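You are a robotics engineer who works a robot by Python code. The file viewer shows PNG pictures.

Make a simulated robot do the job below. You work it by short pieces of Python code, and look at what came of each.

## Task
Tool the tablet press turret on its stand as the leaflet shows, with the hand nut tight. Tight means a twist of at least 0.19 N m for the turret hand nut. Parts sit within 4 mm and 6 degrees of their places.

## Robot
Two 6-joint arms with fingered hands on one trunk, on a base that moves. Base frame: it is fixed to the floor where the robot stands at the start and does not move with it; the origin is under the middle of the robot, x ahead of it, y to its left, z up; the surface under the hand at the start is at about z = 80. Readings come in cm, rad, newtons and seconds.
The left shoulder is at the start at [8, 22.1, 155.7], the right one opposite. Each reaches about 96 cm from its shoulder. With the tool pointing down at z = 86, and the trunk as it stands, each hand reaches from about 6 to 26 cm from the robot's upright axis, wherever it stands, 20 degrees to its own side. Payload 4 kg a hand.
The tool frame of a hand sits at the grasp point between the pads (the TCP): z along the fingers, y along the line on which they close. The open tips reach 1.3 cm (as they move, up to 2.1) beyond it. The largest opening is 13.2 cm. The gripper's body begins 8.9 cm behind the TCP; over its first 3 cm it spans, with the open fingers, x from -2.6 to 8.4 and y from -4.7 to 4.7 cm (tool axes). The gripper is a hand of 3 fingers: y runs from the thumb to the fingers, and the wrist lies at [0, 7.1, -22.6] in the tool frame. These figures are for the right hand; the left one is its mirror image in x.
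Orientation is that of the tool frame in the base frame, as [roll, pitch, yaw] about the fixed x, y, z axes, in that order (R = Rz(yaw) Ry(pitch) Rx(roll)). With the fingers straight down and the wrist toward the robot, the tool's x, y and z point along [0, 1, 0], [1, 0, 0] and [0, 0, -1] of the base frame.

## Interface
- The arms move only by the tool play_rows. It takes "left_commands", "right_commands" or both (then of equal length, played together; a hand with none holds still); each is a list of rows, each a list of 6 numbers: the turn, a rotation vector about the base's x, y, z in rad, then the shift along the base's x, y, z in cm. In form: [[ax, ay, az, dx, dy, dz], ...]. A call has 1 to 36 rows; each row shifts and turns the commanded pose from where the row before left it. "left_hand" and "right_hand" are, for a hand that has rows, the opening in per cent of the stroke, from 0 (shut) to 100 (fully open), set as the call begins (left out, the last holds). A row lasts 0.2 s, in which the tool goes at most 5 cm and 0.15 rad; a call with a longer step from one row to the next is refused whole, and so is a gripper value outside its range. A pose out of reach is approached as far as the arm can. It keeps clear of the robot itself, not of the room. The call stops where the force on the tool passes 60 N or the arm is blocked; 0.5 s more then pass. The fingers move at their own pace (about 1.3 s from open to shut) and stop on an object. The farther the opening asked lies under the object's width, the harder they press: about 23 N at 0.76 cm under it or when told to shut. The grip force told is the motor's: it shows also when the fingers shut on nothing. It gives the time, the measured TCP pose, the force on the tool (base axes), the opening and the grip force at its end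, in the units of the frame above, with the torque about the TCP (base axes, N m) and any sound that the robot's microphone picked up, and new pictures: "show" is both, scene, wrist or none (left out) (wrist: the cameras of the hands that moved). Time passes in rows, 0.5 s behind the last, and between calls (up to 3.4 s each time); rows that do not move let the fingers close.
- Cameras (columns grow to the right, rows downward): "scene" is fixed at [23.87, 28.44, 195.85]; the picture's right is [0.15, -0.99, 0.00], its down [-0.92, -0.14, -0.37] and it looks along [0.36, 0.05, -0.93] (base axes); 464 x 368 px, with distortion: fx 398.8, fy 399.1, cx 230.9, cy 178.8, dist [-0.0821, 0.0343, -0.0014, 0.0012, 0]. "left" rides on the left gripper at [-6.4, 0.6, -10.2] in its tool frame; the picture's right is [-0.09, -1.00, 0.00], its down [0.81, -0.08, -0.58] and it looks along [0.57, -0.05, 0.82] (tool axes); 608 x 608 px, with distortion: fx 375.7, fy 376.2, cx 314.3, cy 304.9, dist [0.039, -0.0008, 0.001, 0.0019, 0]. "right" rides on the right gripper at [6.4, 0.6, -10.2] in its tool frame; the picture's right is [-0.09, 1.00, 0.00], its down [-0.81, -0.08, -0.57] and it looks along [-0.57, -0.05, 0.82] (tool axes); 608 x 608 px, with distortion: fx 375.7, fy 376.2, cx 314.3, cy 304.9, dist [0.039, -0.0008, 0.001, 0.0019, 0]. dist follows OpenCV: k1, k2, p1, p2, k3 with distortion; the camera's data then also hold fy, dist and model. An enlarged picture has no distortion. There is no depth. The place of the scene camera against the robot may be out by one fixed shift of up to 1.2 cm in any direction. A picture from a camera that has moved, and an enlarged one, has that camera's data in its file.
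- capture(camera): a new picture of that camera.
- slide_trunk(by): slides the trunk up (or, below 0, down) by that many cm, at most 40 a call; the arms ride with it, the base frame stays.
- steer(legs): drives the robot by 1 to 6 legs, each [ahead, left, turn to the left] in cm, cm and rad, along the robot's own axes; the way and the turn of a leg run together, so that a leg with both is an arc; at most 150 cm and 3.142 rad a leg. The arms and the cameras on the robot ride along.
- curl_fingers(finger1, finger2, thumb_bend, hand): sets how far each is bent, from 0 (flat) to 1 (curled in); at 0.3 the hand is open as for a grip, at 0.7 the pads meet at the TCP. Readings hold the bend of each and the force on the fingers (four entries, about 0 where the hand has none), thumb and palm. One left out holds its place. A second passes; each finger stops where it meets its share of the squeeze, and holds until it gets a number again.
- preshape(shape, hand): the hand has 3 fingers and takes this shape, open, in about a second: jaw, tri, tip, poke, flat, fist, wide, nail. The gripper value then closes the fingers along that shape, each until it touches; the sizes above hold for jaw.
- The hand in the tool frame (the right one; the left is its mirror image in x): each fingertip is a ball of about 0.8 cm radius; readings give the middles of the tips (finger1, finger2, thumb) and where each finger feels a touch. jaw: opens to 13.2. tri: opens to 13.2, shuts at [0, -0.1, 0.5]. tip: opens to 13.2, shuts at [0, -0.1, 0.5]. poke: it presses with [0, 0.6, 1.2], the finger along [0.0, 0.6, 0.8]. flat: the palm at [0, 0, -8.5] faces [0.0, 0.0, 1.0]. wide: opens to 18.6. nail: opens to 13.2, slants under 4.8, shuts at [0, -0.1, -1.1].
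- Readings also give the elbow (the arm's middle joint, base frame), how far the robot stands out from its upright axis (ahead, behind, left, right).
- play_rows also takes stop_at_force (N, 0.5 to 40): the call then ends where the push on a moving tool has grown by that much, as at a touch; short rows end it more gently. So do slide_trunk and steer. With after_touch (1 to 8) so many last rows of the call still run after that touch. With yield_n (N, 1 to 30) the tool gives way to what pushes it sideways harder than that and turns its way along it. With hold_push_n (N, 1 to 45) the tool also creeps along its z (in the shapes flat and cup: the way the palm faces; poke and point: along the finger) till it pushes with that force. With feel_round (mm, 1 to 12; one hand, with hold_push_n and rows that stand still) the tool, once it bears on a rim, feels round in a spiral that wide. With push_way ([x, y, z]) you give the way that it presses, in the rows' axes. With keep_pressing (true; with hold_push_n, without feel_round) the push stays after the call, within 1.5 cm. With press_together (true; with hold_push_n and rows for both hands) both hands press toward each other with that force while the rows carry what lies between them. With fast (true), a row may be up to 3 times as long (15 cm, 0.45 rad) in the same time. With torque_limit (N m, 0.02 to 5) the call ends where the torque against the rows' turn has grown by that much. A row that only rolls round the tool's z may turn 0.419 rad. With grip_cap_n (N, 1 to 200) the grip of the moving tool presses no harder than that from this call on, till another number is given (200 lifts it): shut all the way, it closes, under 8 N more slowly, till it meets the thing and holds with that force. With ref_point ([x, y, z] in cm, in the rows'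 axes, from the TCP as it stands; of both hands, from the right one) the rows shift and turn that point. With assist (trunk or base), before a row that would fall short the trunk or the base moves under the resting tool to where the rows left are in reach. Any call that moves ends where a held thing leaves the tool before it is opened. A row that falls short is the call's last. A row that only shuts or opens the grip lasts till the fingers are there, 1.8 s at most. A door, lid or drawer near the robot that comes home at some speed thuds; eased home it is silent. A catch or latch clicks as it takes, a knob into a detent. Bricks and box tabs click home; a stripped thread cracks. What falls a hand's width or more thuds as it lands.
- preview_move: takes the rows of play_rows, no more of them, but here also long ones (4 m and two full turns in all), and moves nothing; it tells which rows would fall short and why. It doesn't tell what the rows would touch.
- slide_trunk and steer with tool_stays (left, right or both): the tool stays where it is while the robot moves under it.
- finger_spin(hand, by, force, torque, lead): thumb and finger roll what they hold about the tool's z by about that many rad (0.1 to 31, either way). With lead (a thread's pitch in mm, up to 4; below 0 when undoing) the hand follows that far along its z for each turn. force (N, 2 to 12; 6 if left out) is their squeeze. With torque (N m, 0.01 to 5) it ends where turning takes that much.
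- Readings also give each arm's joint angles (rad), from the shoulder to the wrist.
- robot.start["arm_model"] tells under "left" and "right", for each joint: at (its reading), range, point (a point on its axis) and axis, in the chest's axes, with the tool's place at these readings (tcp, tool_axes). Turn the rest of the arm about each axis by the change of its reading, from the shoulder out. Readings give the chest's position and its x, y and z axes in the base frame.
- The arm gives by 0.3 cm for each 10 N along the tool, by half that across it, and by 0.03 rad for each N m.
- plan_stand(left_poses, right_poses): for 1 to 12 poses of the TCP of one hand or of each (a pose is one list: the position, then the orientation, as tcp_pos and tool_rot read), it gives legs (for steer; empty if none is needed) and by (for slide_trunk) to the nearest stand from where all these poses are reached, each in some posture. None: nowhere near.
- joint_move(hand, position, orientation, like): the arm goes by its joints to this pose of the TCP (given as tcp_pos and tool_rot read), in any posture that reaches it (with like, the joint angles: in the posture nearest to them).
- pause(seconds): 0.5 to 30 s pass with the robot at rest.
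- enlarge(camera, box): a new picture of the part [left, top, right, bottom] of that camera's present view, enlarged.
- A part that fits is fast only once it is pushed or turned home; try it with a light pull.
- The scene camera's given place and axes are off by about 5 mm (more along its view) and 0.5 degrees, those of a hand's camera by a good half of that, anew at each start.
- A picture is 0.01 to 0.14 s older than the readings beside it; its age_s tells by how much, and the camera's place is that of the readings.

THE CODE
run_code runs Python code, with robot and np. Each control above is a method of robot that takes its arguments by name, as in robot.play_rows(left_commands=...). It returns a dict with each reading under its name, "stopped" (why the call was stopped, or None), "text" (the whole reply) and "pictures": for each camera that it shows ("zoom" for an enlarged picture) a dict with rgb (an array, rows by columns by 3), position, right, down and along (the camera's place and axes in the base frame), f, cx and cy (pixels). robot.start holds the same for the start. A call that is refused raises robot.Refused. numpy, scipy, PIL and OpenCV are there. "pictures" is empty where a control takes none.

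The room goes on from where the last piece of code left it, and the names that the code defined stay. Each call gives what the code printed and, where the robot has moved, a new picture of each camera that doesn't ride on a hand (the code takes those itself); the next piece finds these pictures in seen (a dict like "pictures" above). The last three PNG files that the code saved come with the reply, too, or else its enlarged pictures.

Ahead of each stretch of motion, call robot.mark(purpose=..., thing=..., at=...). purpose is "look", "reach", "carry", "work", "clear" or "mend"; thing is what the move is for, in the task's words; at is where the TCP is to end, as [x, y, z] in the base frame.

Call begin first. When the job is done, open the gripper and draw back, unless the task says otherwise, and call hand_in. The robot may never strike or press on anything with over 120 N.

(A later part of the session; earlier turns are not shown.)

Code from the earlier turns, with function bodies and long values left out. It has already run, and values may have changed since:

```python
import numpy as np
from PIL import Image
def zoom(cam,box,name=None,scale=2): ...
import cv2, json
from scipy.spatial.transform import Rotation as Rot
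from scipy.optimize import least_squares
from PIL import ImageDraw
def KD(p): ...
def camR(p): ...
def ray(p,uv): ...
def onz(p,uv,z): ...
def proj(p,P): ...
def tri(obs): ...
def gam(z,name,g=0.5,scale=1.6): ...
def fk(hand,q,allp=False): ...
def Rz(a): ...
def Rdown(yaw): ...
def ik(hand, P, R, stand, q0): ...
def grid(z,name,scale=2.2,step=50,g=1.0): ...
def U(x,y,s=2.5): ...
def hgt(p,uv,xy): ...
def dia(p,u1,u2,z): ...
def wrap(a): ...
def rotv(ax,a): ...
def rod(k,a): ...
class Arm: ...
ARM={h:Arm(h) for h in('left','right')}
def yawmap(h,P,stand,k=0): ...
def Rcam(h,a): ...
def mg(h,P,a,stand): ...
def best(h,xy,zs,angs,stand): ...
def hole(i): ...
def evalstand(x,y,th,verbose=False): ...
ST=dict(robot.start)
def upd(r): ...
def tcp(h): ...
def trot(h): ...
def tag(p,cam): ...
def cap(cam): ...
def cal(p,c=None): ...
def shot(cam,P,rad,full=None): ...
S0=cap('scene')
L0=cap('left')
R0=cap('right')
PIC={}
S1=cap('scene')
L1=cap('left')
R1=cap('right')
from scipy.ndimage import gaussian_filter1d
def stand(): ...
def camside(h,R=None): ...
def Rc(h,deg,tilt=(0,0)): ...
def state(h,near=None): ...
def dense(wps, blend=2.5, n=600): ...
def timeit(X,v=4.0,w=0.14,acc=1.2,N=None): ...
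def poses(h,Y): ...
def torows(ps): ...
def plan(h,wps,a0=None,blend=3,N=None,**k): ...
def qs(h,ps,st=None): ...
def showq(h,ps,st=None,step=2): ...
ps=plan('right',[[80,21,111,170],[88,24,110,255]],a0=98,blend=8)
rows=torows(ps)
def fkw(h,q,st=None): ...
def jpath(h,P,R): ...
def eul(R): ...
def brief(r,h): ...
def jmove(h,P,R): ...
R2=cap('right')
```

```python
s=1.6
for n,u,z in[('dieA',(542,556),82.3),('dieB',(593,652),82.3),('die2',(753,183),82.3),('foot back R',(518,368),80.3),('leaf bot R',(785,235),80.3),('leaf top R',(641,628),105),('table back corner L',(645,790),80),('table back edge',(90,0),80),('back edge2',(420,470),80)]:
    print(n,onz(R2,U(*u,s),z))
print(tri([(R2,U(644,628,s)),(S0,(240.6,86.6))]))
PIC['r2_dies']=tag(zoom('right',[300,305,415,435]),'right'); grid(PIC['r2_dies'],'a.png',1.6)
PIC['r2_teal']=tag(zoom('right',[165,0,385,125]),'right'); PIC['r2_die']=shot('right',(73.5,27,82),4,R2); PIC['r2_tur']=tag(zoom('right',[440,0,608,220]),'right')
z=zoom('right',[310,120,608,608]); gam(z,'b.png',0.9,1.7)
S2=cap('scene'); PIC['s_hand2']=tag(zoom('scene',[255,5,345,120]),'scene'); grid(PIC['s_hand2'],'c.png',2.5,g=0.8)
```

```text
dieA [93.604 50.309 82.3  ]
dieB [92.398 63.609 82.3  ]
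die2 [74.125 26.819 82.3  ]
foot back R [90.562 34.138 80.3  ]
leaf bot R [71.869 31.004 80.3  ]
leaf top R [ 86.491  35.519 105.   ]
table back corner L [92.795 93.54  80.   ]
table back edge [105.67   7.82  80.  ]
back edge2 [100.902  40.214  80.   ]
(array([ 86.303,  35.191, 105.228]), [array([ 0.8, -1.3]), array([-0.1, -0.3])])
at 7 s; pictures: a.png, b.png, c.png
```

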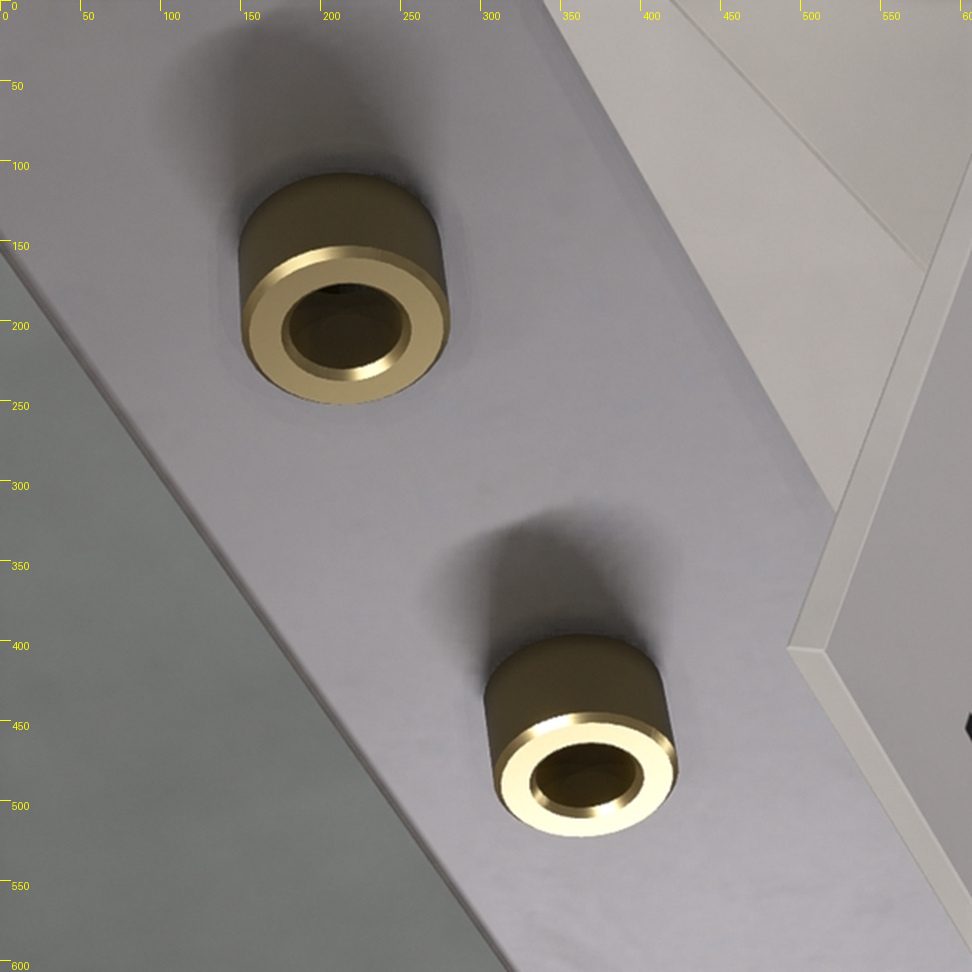

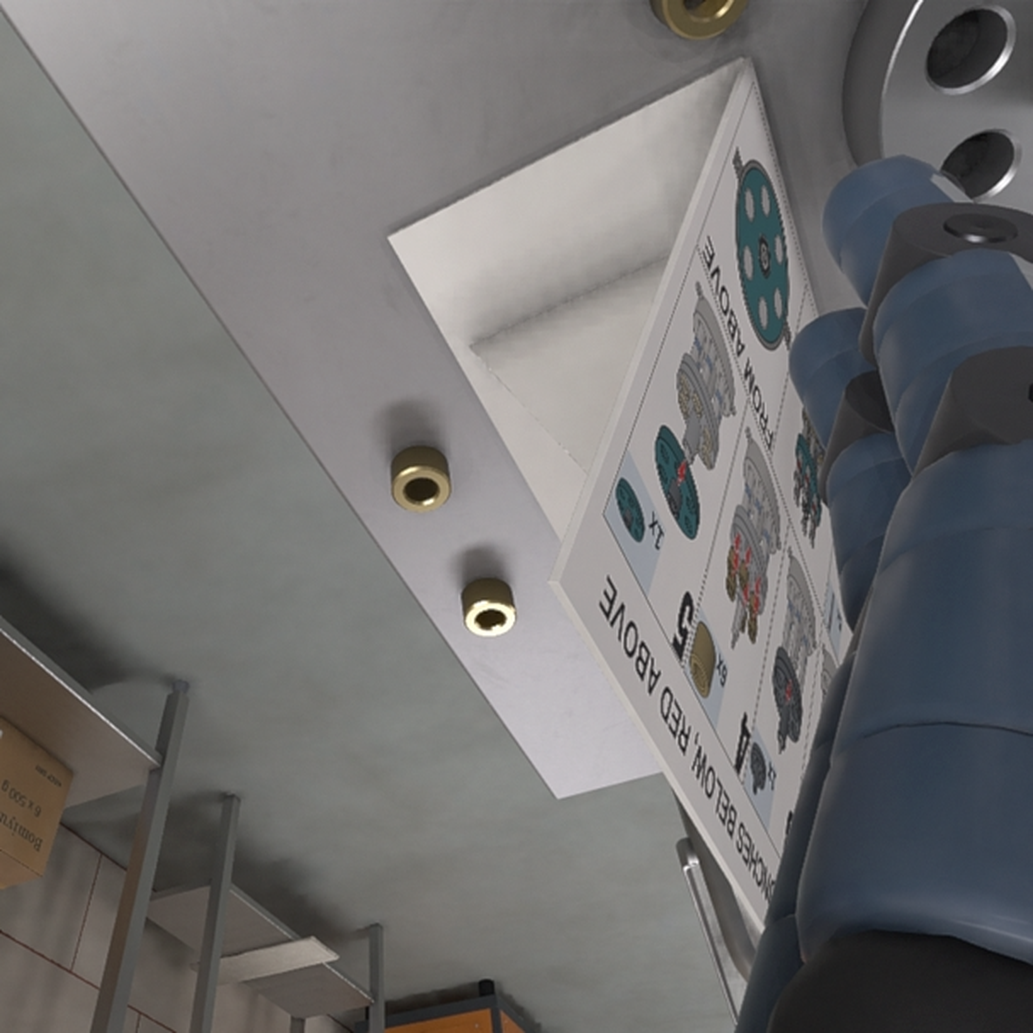

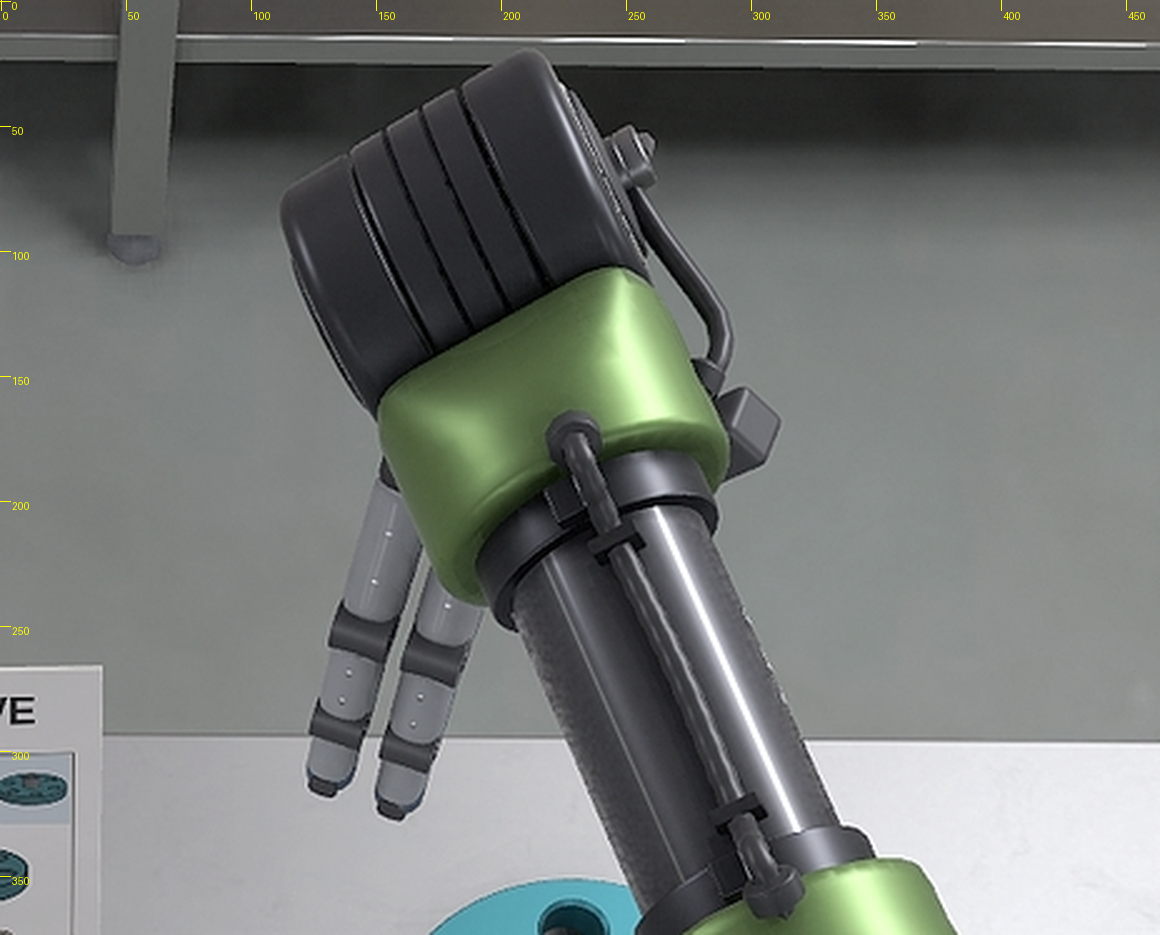

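```python
TH=0.149; eu=np.array([np.cos(TH),np.sin(TH),0]); ev=np.array([-np.sin(TH),np.cos(TH),0])
def uv_(P): P=np.array(P); return np.round([P@eu,P@ev,P[2]],1)
def xyz(u,v,z): return u*eu+v*ev+np.array([0,0,z])
print('robot',uv_((12.12,14.11,0)))
for n,p,u,z in[('shelf leg mid',S1,(245,34),0),('shelf leg L',S1,(56,35),0),('shelf leg R',S1,(434,38),0),('base front',S1,(256,310),30),('base L',S1,(197,350),30),('base R',S1,(316,350),30),
  ('wheel1',L1,(209,125),0),('wheel2',L1,(345,150),0),('shelf leg a',R2,U(335,935,1.6),0),('shelf leg a foot',R2,U(361,704,1.6),0),('leg b foot',R2,U(400,790,1.6),0),('leg c',R2,U(508,888,1.6),0),('orange',R2,U(592,935,1.6),0),('shelf foot',R2,U(52,405,1.6),0)]:
    print(n,uv_(onz(p,u,z)))
print('handle corner',uv_(tri([(L0,U(560,680,1.5)),(L1,(385,350))])[0]),'top shelf corner',uv_(tri([(L0,U(545,590,1.5)),(L1,(375,300))])[0]))
top=np.zeros((900,900,3),np.uint8)
def floormap(pics,z=0,u0=-100,u1=300,v0=-200,v1=300,res=2):
    uu,vv=np.meshgrid(np.arange(u1,u0,-1/res),np.arange(v1,v0,-1/res),indexing='ij'); P=uu[...,None]*eu+vv[...,None]*ev+np.array([0,0,z]); out=np.zeros(uu.shape+(3,),np.uint8)
    for p in pics:
        c=(P.reshape(-1,3)-p['position'])@camR(p).T; ok=(c[:,2]>1)&(np.abs(c[:,0])<c[:,2]*1.0)&(np.abs(c[:,1])<c[:,2]*1.0); px=np.full((len(c),2),-9.,np.float32); px[ok]=proj(p,P.reshape(-1,3)[ok]); px=px.reshape(uu.shape+(2,))
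        im=cv2.remap(p['rgb'],px[...,0],px[...,1],cv2.INTER_LINEAR); m=im.sum(2)>0; out[m]=im[m]
    im=Image.fromarray(out); d=ImageDraw.Draw(im)
    for u in range(u0,u1,50): d.line([(0,(u1-u)*res),(out.shape[1],(u1-u)*res)],fill=(255,255,0)); d.text((2,(u1-u)*res-12),'u%d'%u,fill=(255,0,0))
    for v in range(v0,v1,50): d.line([((v1-v)*res,0),((v1-v)*res,out.shape[0])],fill=(255,255,0)); d.text(((v1-v)*res+2,2),'v%d'%v,fill=(255,0,0))
    return im
floormap([R1,S2,L1,R2],v1=400,v0=-150).save('a.png')
z=zoom('right',[100,380,480,608]); gam(z,'b.png',0.8,1.8)
L2=cap('left'); gam(L2,'c.png',0.8,1.6)
```

```text
robot [14.1 12.2  0. ]
shelf leg mid [202.4  15.8   0. ]
shelf leg L [203.2 135.5   0. ]
shelf leg R [ 200.9 -103.8    0. ]
base front [37.2 14.6 30. ]
base L [22.1 37.8 30. ]
base R [22.  -8.4 30. ]
wheel1 [96.8 97.9  0. ]
wheel2 [ 55.5 101.    0. ]
shelf leg a [319.2 277.3   0. ]
shelf leg a foot [205.9 134.2   0. ]
leg b foot [222.3 183.4   0. ]
leg c [222.2 272.2   0. ]
orange [207.9 334.1  -0. ]
shelf foot [204.5  14.    0. ]
handle corner [ 56.6 102.5  90.6] top shelf corner [ 56.5 103.2  79. ]
at 7 s; pictures: a.png, b.png, c.png
```

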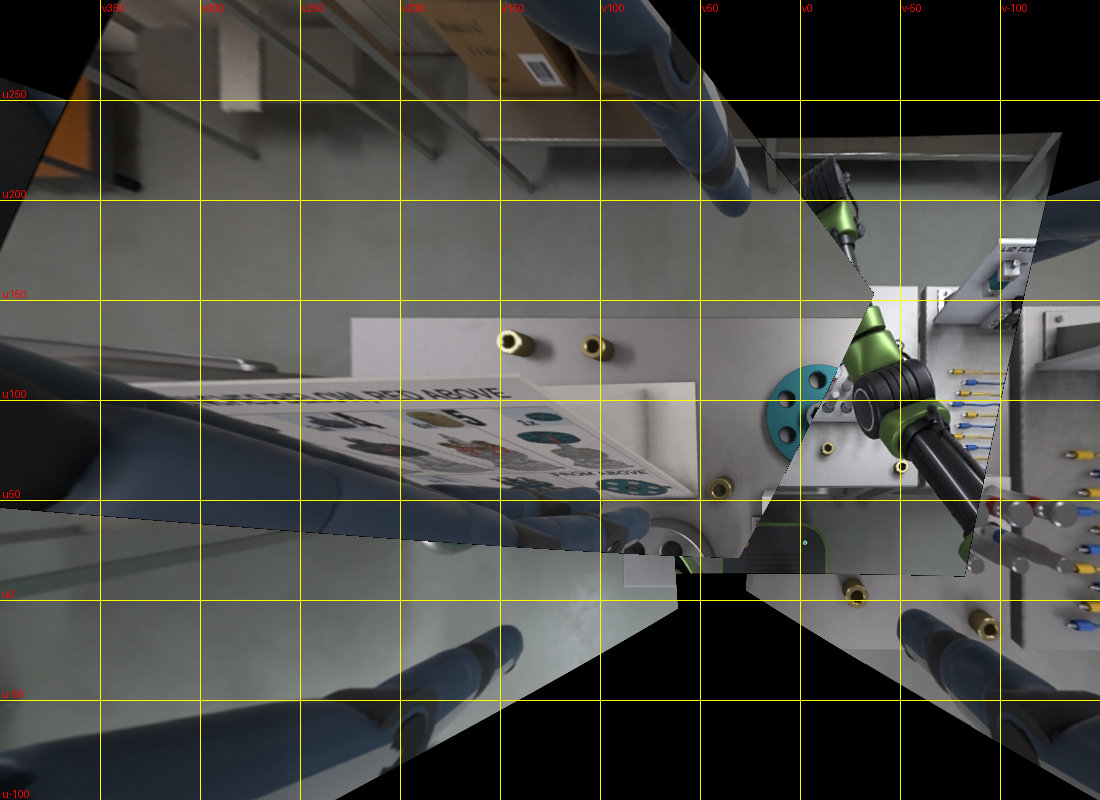

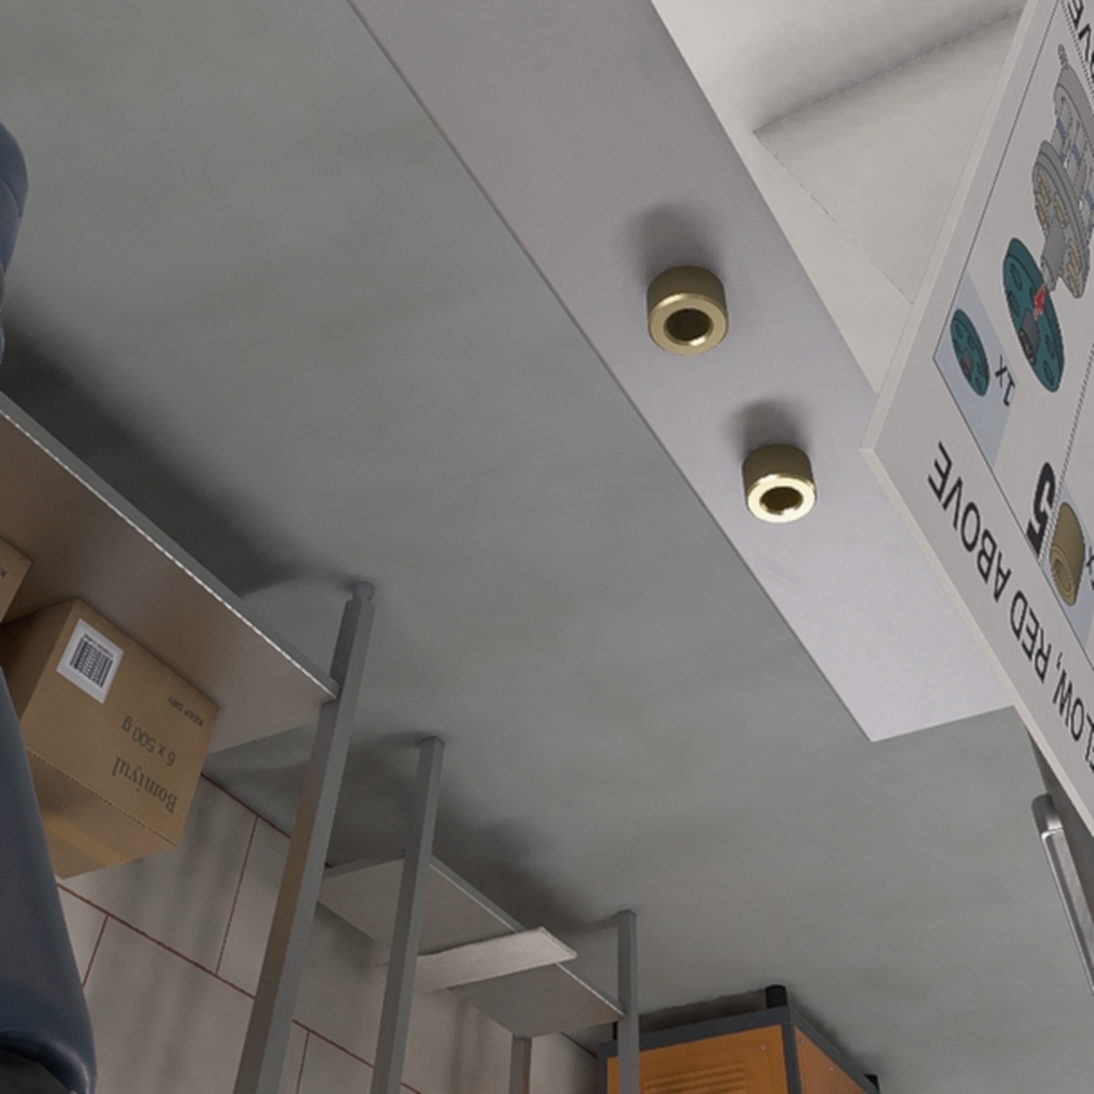

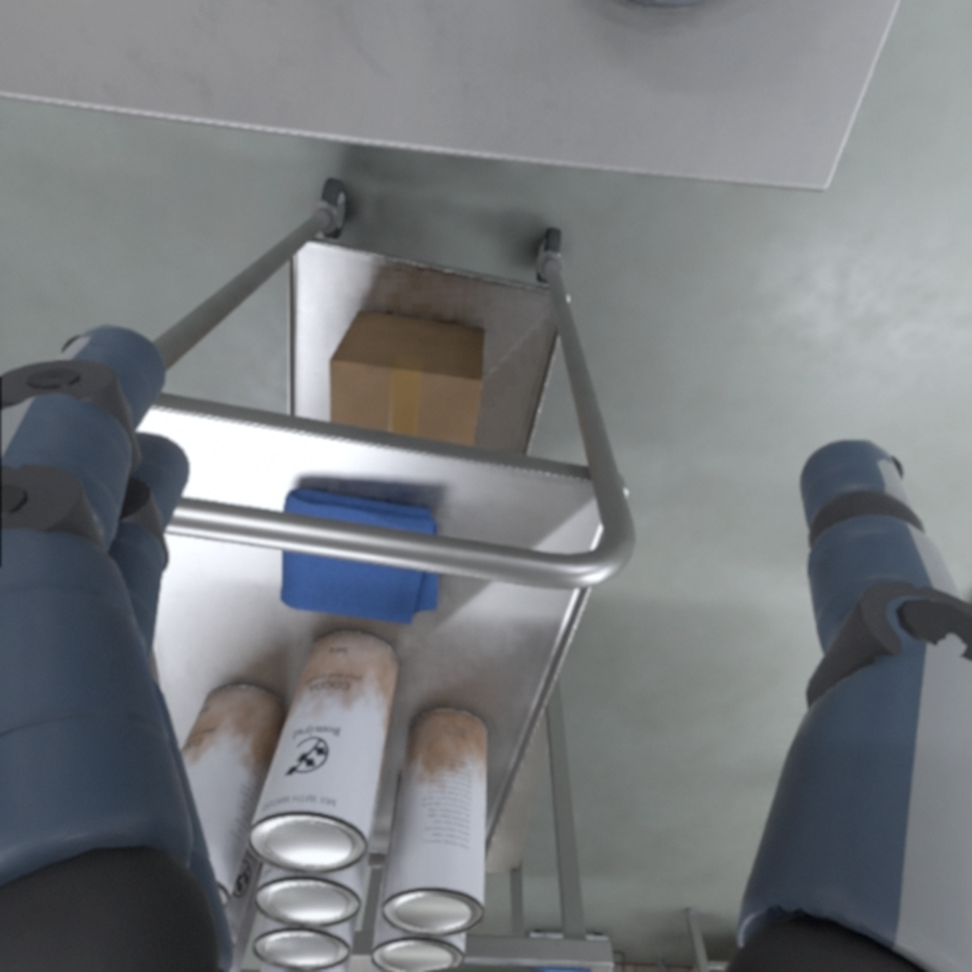

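```python
z=zoom('left',[130,400,480,608]); PIC['l2_far']=tag(z,'left'); gam(z,'a.png',0.7,1.9)
Image.fromarray(R0['rgb'][400:608,200:520]).resize((1280,832),Image.LANCZOS).save('b.png')
Image.fromarray(R1['rgb'][400:608,140:520]).resize((1330,728),Image.LANCZOS).save('c.png')
for n,p,u,z in[('frame leg',L2,U(573,930,1.6),0),('trolley far leg foot',L2,U(556,690,1.6),0),('leg2',L2,U(517,868,1.6),0),('leg3',L2,U(692,910,1.6),0),('wall',L2,U(650,965,1.6),0),('nbr table far corner',R0,U(515,886,1.5),80)]:
    print(n,uv_(onz(p,u,z)))
```

```text
frame leg [  0.1 420.6   0. ]
trolley far leg foot [ 34.7 237.9   0. ]
leg2 [ 34.3 360.1   0. ]
leg3 [-51.6 391.8   0. ]
wall [-47.  458.8   0. ]
nbr table far corner [  45.  -136.9   80. ]
at 7 s; pictures: a.png, b.png, c.png
```

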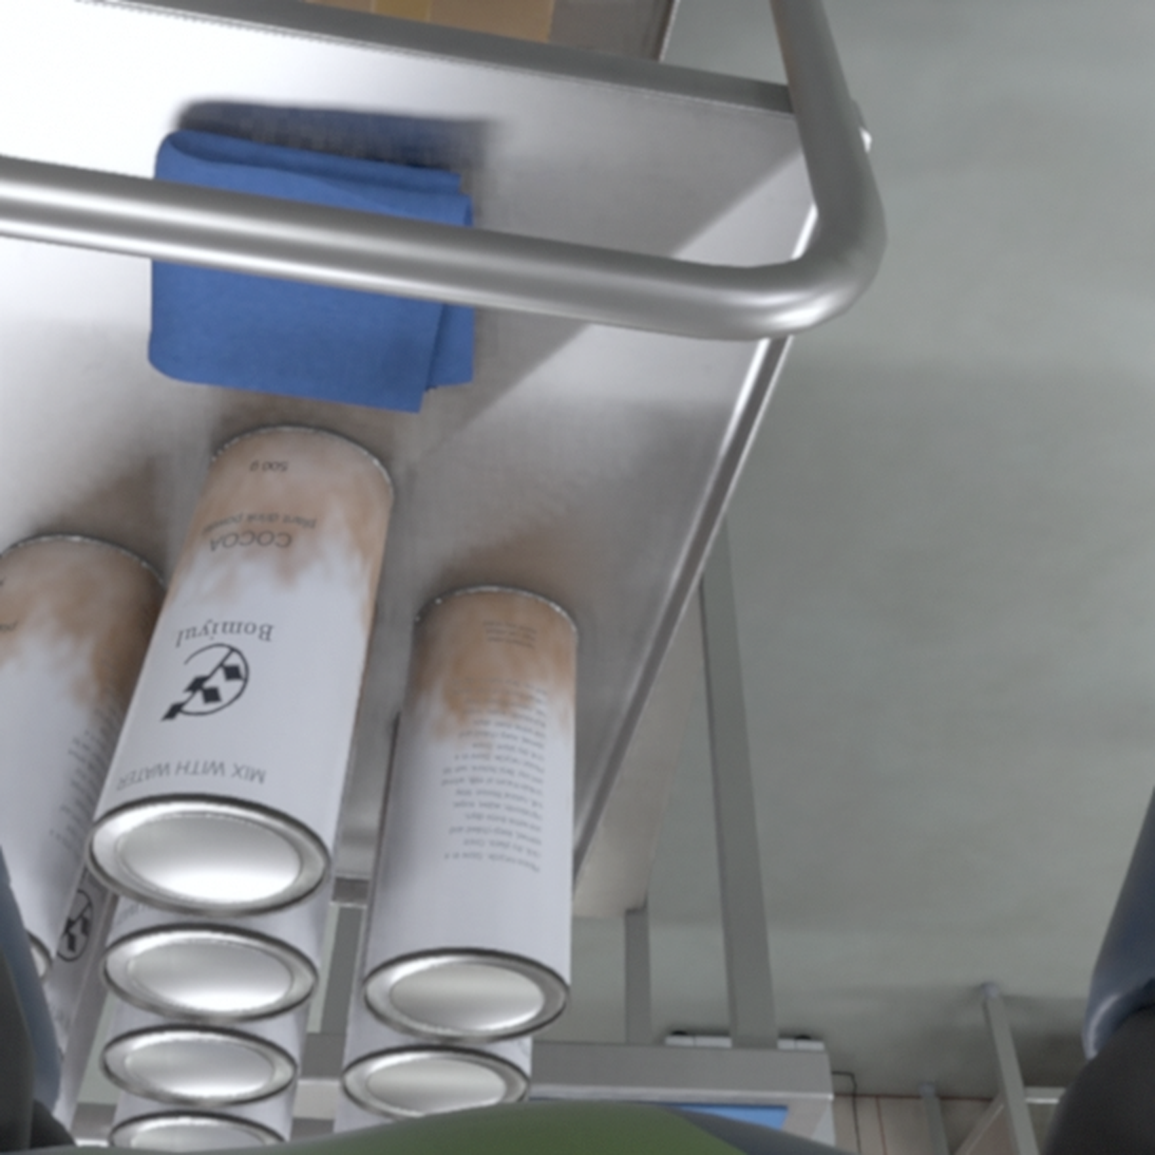

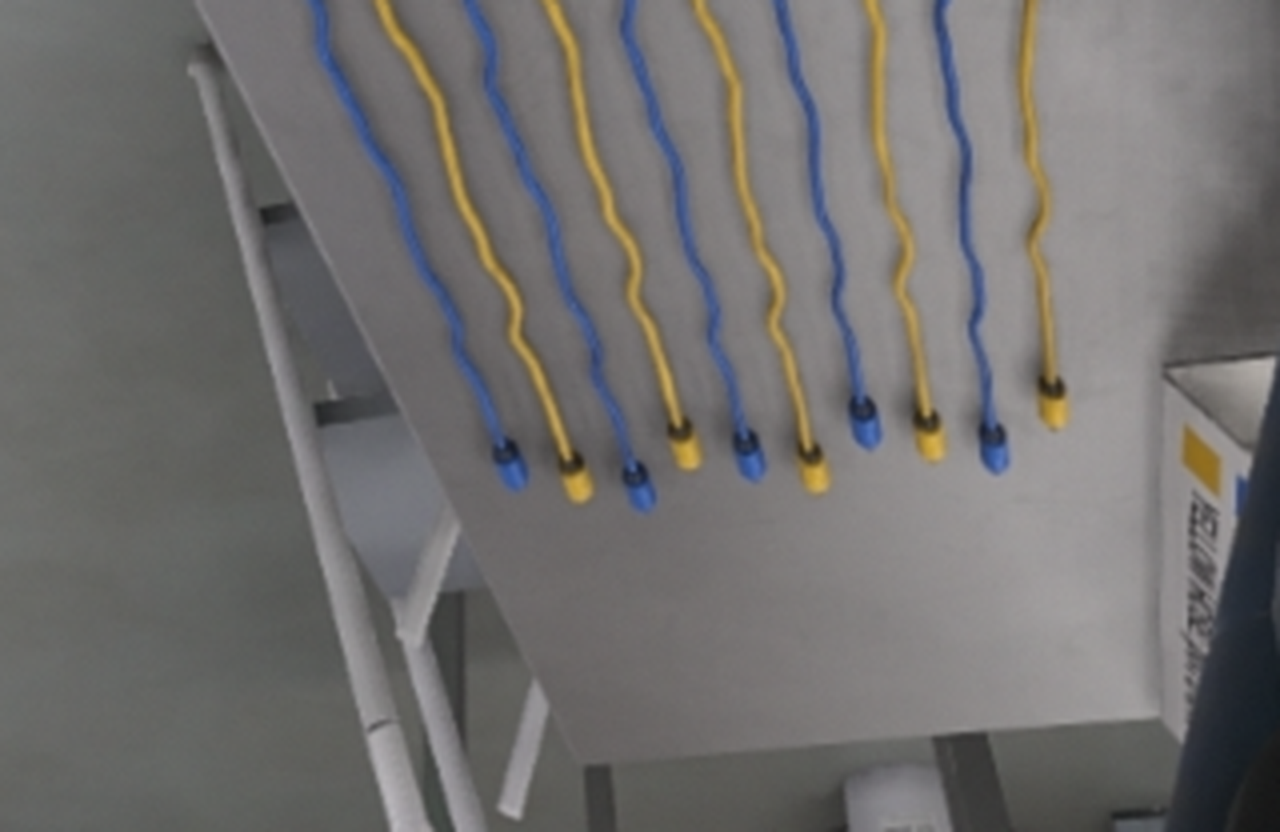

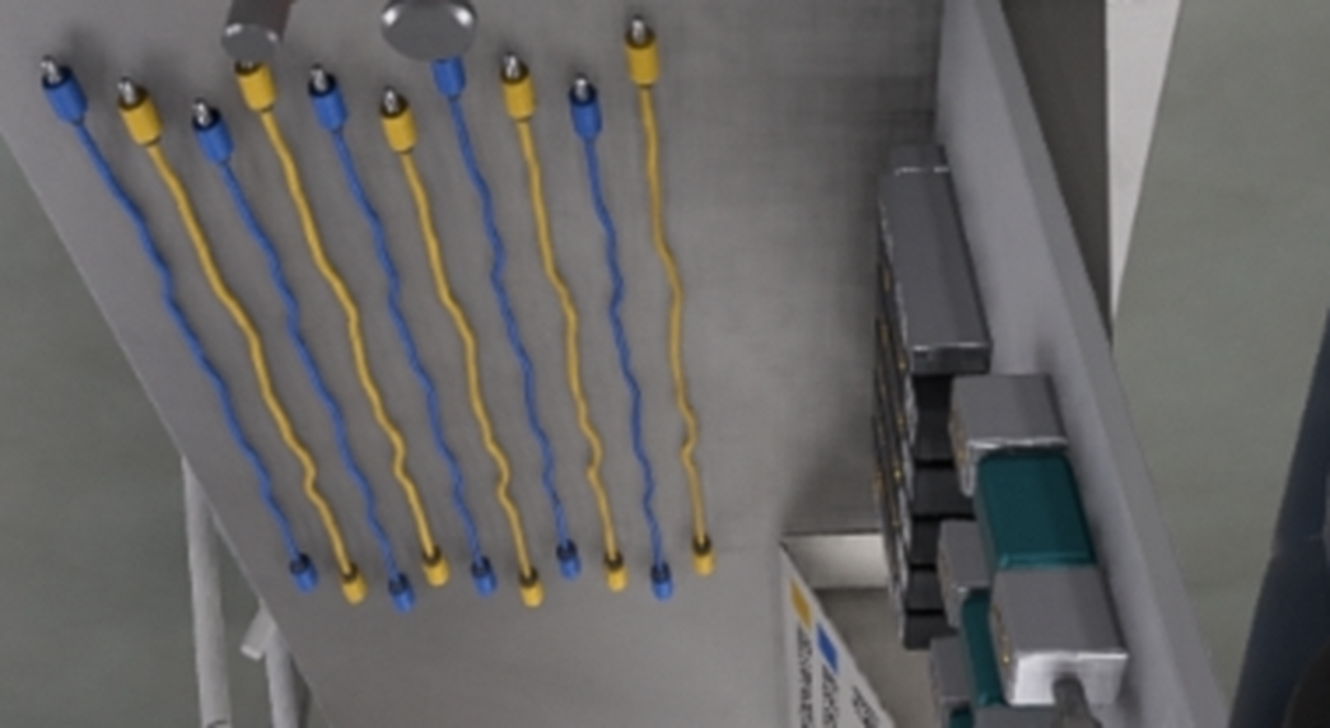

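```python
Z1=tag(zoom('scene',[90,255,230,368]),'scene'); grid(Z1,'a.png',2.5,g=0.6)
Z2=tag(zoom('scene',[230,255,370,368]),'scene'); grid(Z2,'b.png',2.5,g=0.6)
p=PIC['s_hand2']; P,R,pts=fkw('right',np.array(ST['right_joint angles'])); d=(pts[5]-p['position'])@p['along']; print(p['f'],d,'cm per shown px',d/p['f']/2.5, proj(p,pts[5])*2.5,proj(p,pts[4])*2.5)
Z3=tag(zoom('scene',[250,0,464,260]),'scene'); im=grid(Z3,'c.png',2.5,g=0.8); dr=ImageDraw.Draw(im)
for k in(1,3,4,5,6):
    u=proj(Z3,pts[k])*2.5; dr.ellipse([u[0]-5,u[1]-5,u[0]+5,u[1]+5],fill=(255,0,0)); print(k,pts[k],((pts[k]-Z3['position'])@Z3['along'])/Z3['f']/2.5)
im.save('c.png')
```

```text
1264.2 78.30383153497984 cm per shown px 0.024775773306432474 [522.27  228.311] [ 896.06  1063.576]
1 [ 23.456  -6.364 155.   ] 0.025840666169441195
3 [ 50.593   8.228 133.293] 0.048034479207343536
4 [ 60.57   13.586 130.874] 0.05247460846262782
5 [ 80.909  24.511 133.739] 0.056313435120445766
6 [ 85.32   23.506 128.405] 0.06099599291460743
at 7 s; pictures: a.png, b.png, c.png
```

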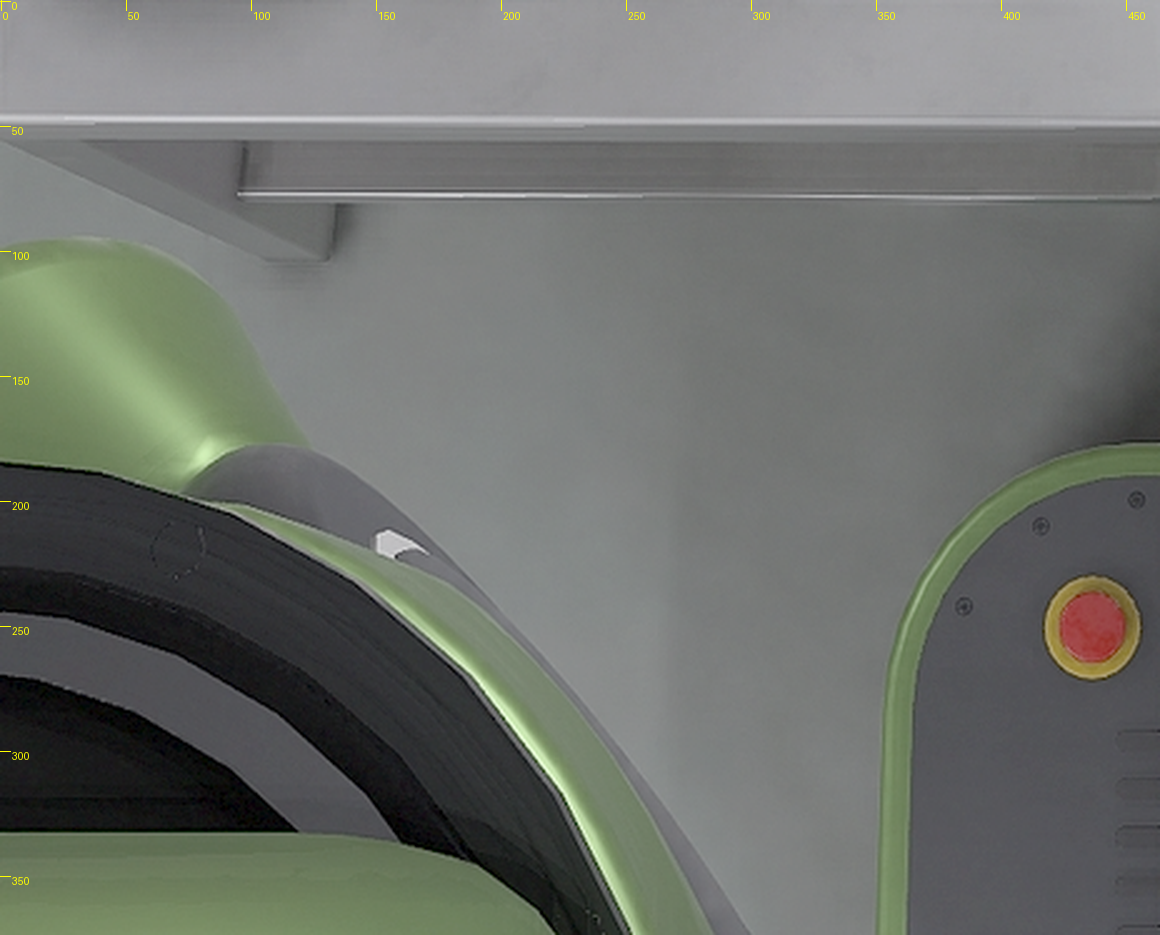

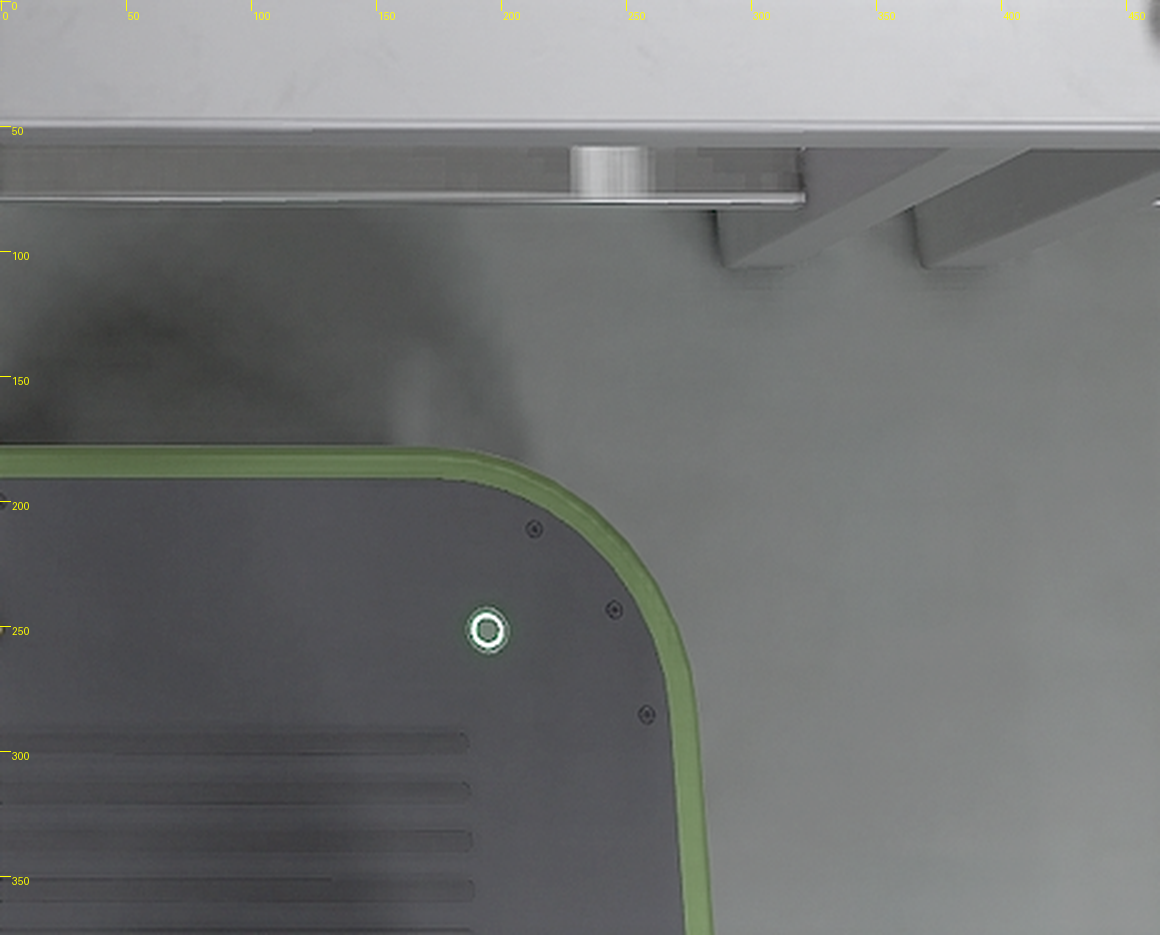

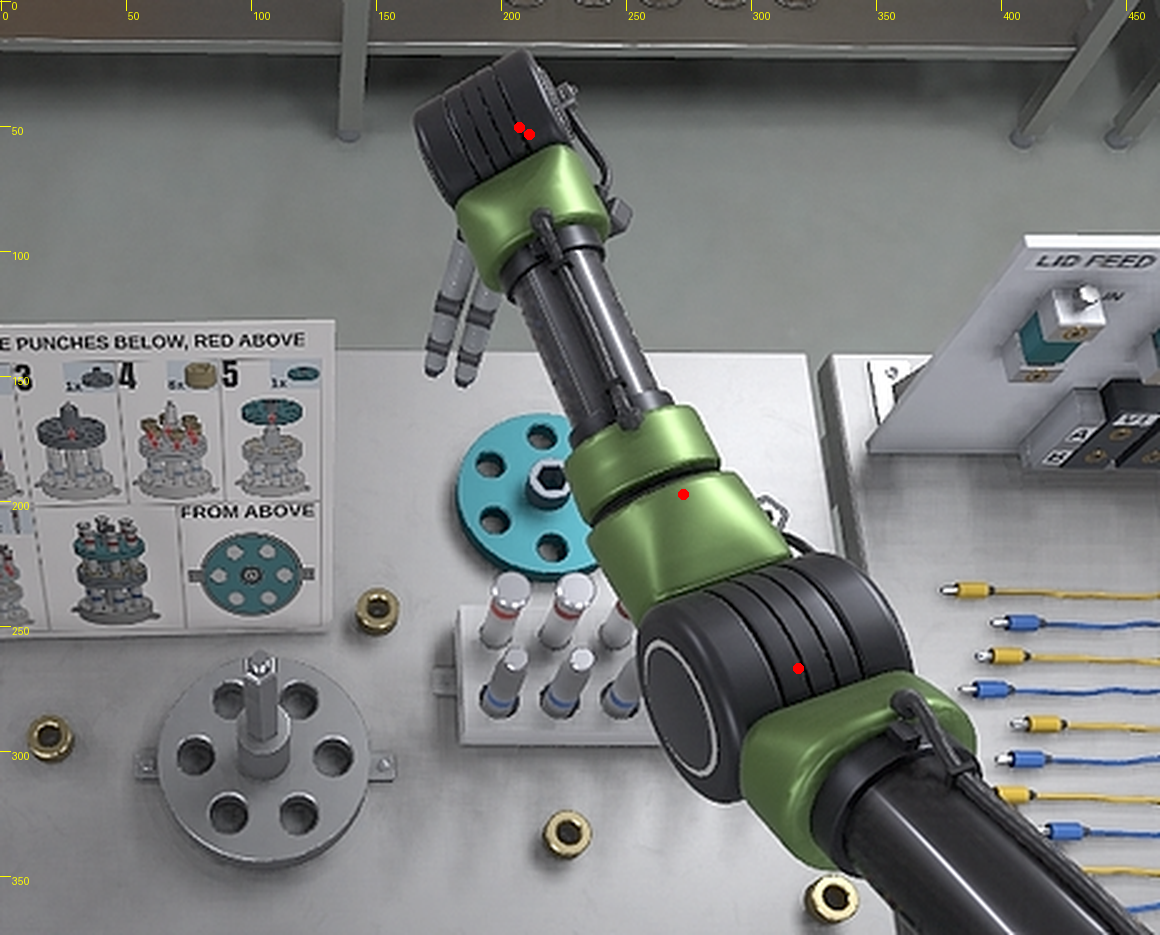

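```python
from scipy.ndimage import map_coordinates, gaussian_filter
def fitc(xy,r=None,tol=0.04,it=200):
    rng=np.random.default_rng(0); bestm=None
    for _ in range(it):
        a,b,c=xy[rng.choice(len(xy),3,replace=False)]; A=2*np.array([b-a,c-a])
        if abs(np.linalg.det(A))<1e-3: continue
        cc=np.linalg.solve(A,[b@b-a@a,c@c-a@a]); rr=np.linalg.norm(a-cc)
        if r and abs(rr-r)>0.09: continue
        m=np.abs(np.linalg.norm(xy-cc,axis=1)-rr)<tol
        if bestm is None or m.sum()>bestm[0].sum(): bestm=(m,cc,rr)
    if bestm is None: return None
    m,cc,rr=bestm
    for _ in range(2):
        s=least_squares(lambda x:np.linalg.norm(xy[m]-x[:2],axis=1)-x[2],np.r_[cc,rr]); cc,rr=s.x[:2],s.x[2]; m=np.abs(np.linalg.norm(xy-cc,axis=1)-rr)<tol
    return cc,rr,m
def edges(p,c,r,side,span=0.3,thr=2.0,n=72,tol=0.03,iters=3,fixr=True):
    # side=-1: the flat face is inside the circle; +1: outside
    q=cal(p); c=np.array(c,float); img=p.setdefault('_sm',gaussian_filter(p['rgb'].astype(float),(0.9,0.9,0))); H,W=img.shape[:2]; res=None; r0=r
    for k in range(iters):
        sp=span if k==0 else min(span,0.13); pts=[]
        for a in np.arange(n)*2*np.pi/n:
            d=np.array([np.cos(a),np.sin(a),0]); e=proj(q,np.array([c+d*(r+side*sp),c+d*(r-side*sp)])); Lp=np.linalg.norm(e[1]-e[0]); m=max(8,int(Lp*4)); uv=np.linspace(e[0],e[1],m)
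            if uv.min()<2 or uv[:,0].max()>W-3 or uv[:,1].max()>H-3: continue
            pr=np.array([map_coordinates(img[...,j],[uv[:,1],uv[:,0]],order=1) for j in range(3)]).T
            g=gaussian_filter1d(np.linalg.norm(np.gradient(pr,axis=0),axis=1),1.5)/(Lp/(m-1))
            ii=[i for i in range(1,m-1) if g[i]>=g[i-1] and g[i]>g[i+1] and g[i]>max(thr,0.2*g.max())]
            if ii: pts.append(uv[ii[0]])
        if len(pts)<10: return res
        pts=np.array(pts); xy=onz(q,pts,c[2])[:,:2]; f=fitc(xy,r0 if fixr else None,tol)
        if f is None: return res
        c[:2],r=f[0],f[1]; res=dict(c=c.copy(),r=r,uv=pts[f[2]],pic=p)
    return res
def draw(p,items,name,scale=1.6,g=0.8):
    im=grid(p,name,scale,g=g); d=ImageDraw.Draw(im)
    for e in items:
        if e is None: continue
        for u in (e['uv'] if isinstance(e,dict) else np.atleast_2d(e)):
            x,y=(u+.5)*scale-.5; d.ellipse([x-1,y-1,x+1,y+1],fill=(255,0,0))
    im.save(name)
def circ(p,c,r,n=48): return proj(cal(p),np.array([np.array(c)+r*np.array([np.cos(a),np.sin(a),0]) for a in np.arange(n)*2*np.pi/n]))
# seeds in scene-camera coordinates
BL=[np.array([65.055+0.748*i,17.49-5.11*i,94.0]) for i in range(6)]; RD=[np.array([70.96+0.744*i,18.37-5.1*i,94.0]) for i in range(6)]
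OBS=[]
def add(name,p,c,r,side,minn=25,**k):
    e=edges(p,c,r,side,**k)
    if e is not None and len(e['uv'])>=minn: e['name']=name; OBS.append(e); print(name,p['cam'],np.round(e['c'],2),round(e['r'],3),len(e['uv'])); return e
    print(name,'--'); return None
it=[]
for i in range(3): it+=[add('b%d'%i,PIC['s_r1'],BL[i],0.82,-1),add('r%d'%i,PIC['s_r1'],RD[i],1.36,-1)]
for i in range(3,6): add('b%d'%i,PIC['s_r2'],BL[i],0.82,-1),add('r%d'%i,PIC['s_r2'],RD[i],1.36,-1)
draw(PIC['s_r1'],it,'a.png',2.2)
p=PIC['r0_rack']; it=[]
for n,u,r in[('b3',(253,263),0.82),('b4',(325,606),0.82),('b5',(385,880),0.82),('r3',(638,152),1.36),('r4',(670,514),1.36),('r5',(698,805),1.36)]:
    it.append(add(n,p,onz(p,U(*u,1.6),94),r,-1))
draw(p,it,'b.png')
p=PIC['r1_rack']; it=[]
for n,u,r in[('b0',(135,530),0.82),('b1',(254,843),0.82),('r0',(533,492),1.36),('r1',(617,813),1.36)]:
    it.append(add(n,p,onz(p,U(*u,1.7),94),r,-1))
draw(p,it,'c.png')
```

```text
b0 scene [65.08 17.45 94.  ] 0.837 67
r0 scene [71.   18.32 94.  ] 1.337 68
b1 scene [65.82 12.34 94.  ] 0.839 72
r1 scene [71.72 13.21 94.  ] 1.337 69
b2 scene [66.56  7.23 94.  ] 0.84 69
r2 scene [72.45  8.11 94.  ] 1.338 66
b3 scene [67.29  2.14 94.  ] 0.844 70
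r3 scene [73.18  3.01 94.  ] 1.338 65
b4 scene [68.02 -2.95 94.  ] 0.851 70
r4 scene [73.91 -2.08 94.  ] 1.344 65
b5 scene [68.75 -8.03 94.  ] 0.847 59
r5 scene [74.64 -7.17 94.  ] 1.348 67
b3 right [68.07  0.56 94.  ] 0.856 57
b4 right [68.86 -4.64 94.  ] 0.859 70
b5 right [69.66 -9.85 94.  ] 0.861 72
r3 right [74.06  1.47 94.  ] 1.357 68
r4 right [74.86 -3.73 94.  ] 1.363 71
r5 right [75.65 -8.92 94.  ] 1.37 66
b0 right [65.71 15.78 94.  ] 0.855 61
b1 right [66.48 10.55 94.  ] 0.869 57
r0 right [71.71 16.7  94.  ] 1.361 51
r1 right [72.5  11.49 94.  ] 1.363 61
at 7 s; pictures: a.png, b.png, c.png
```

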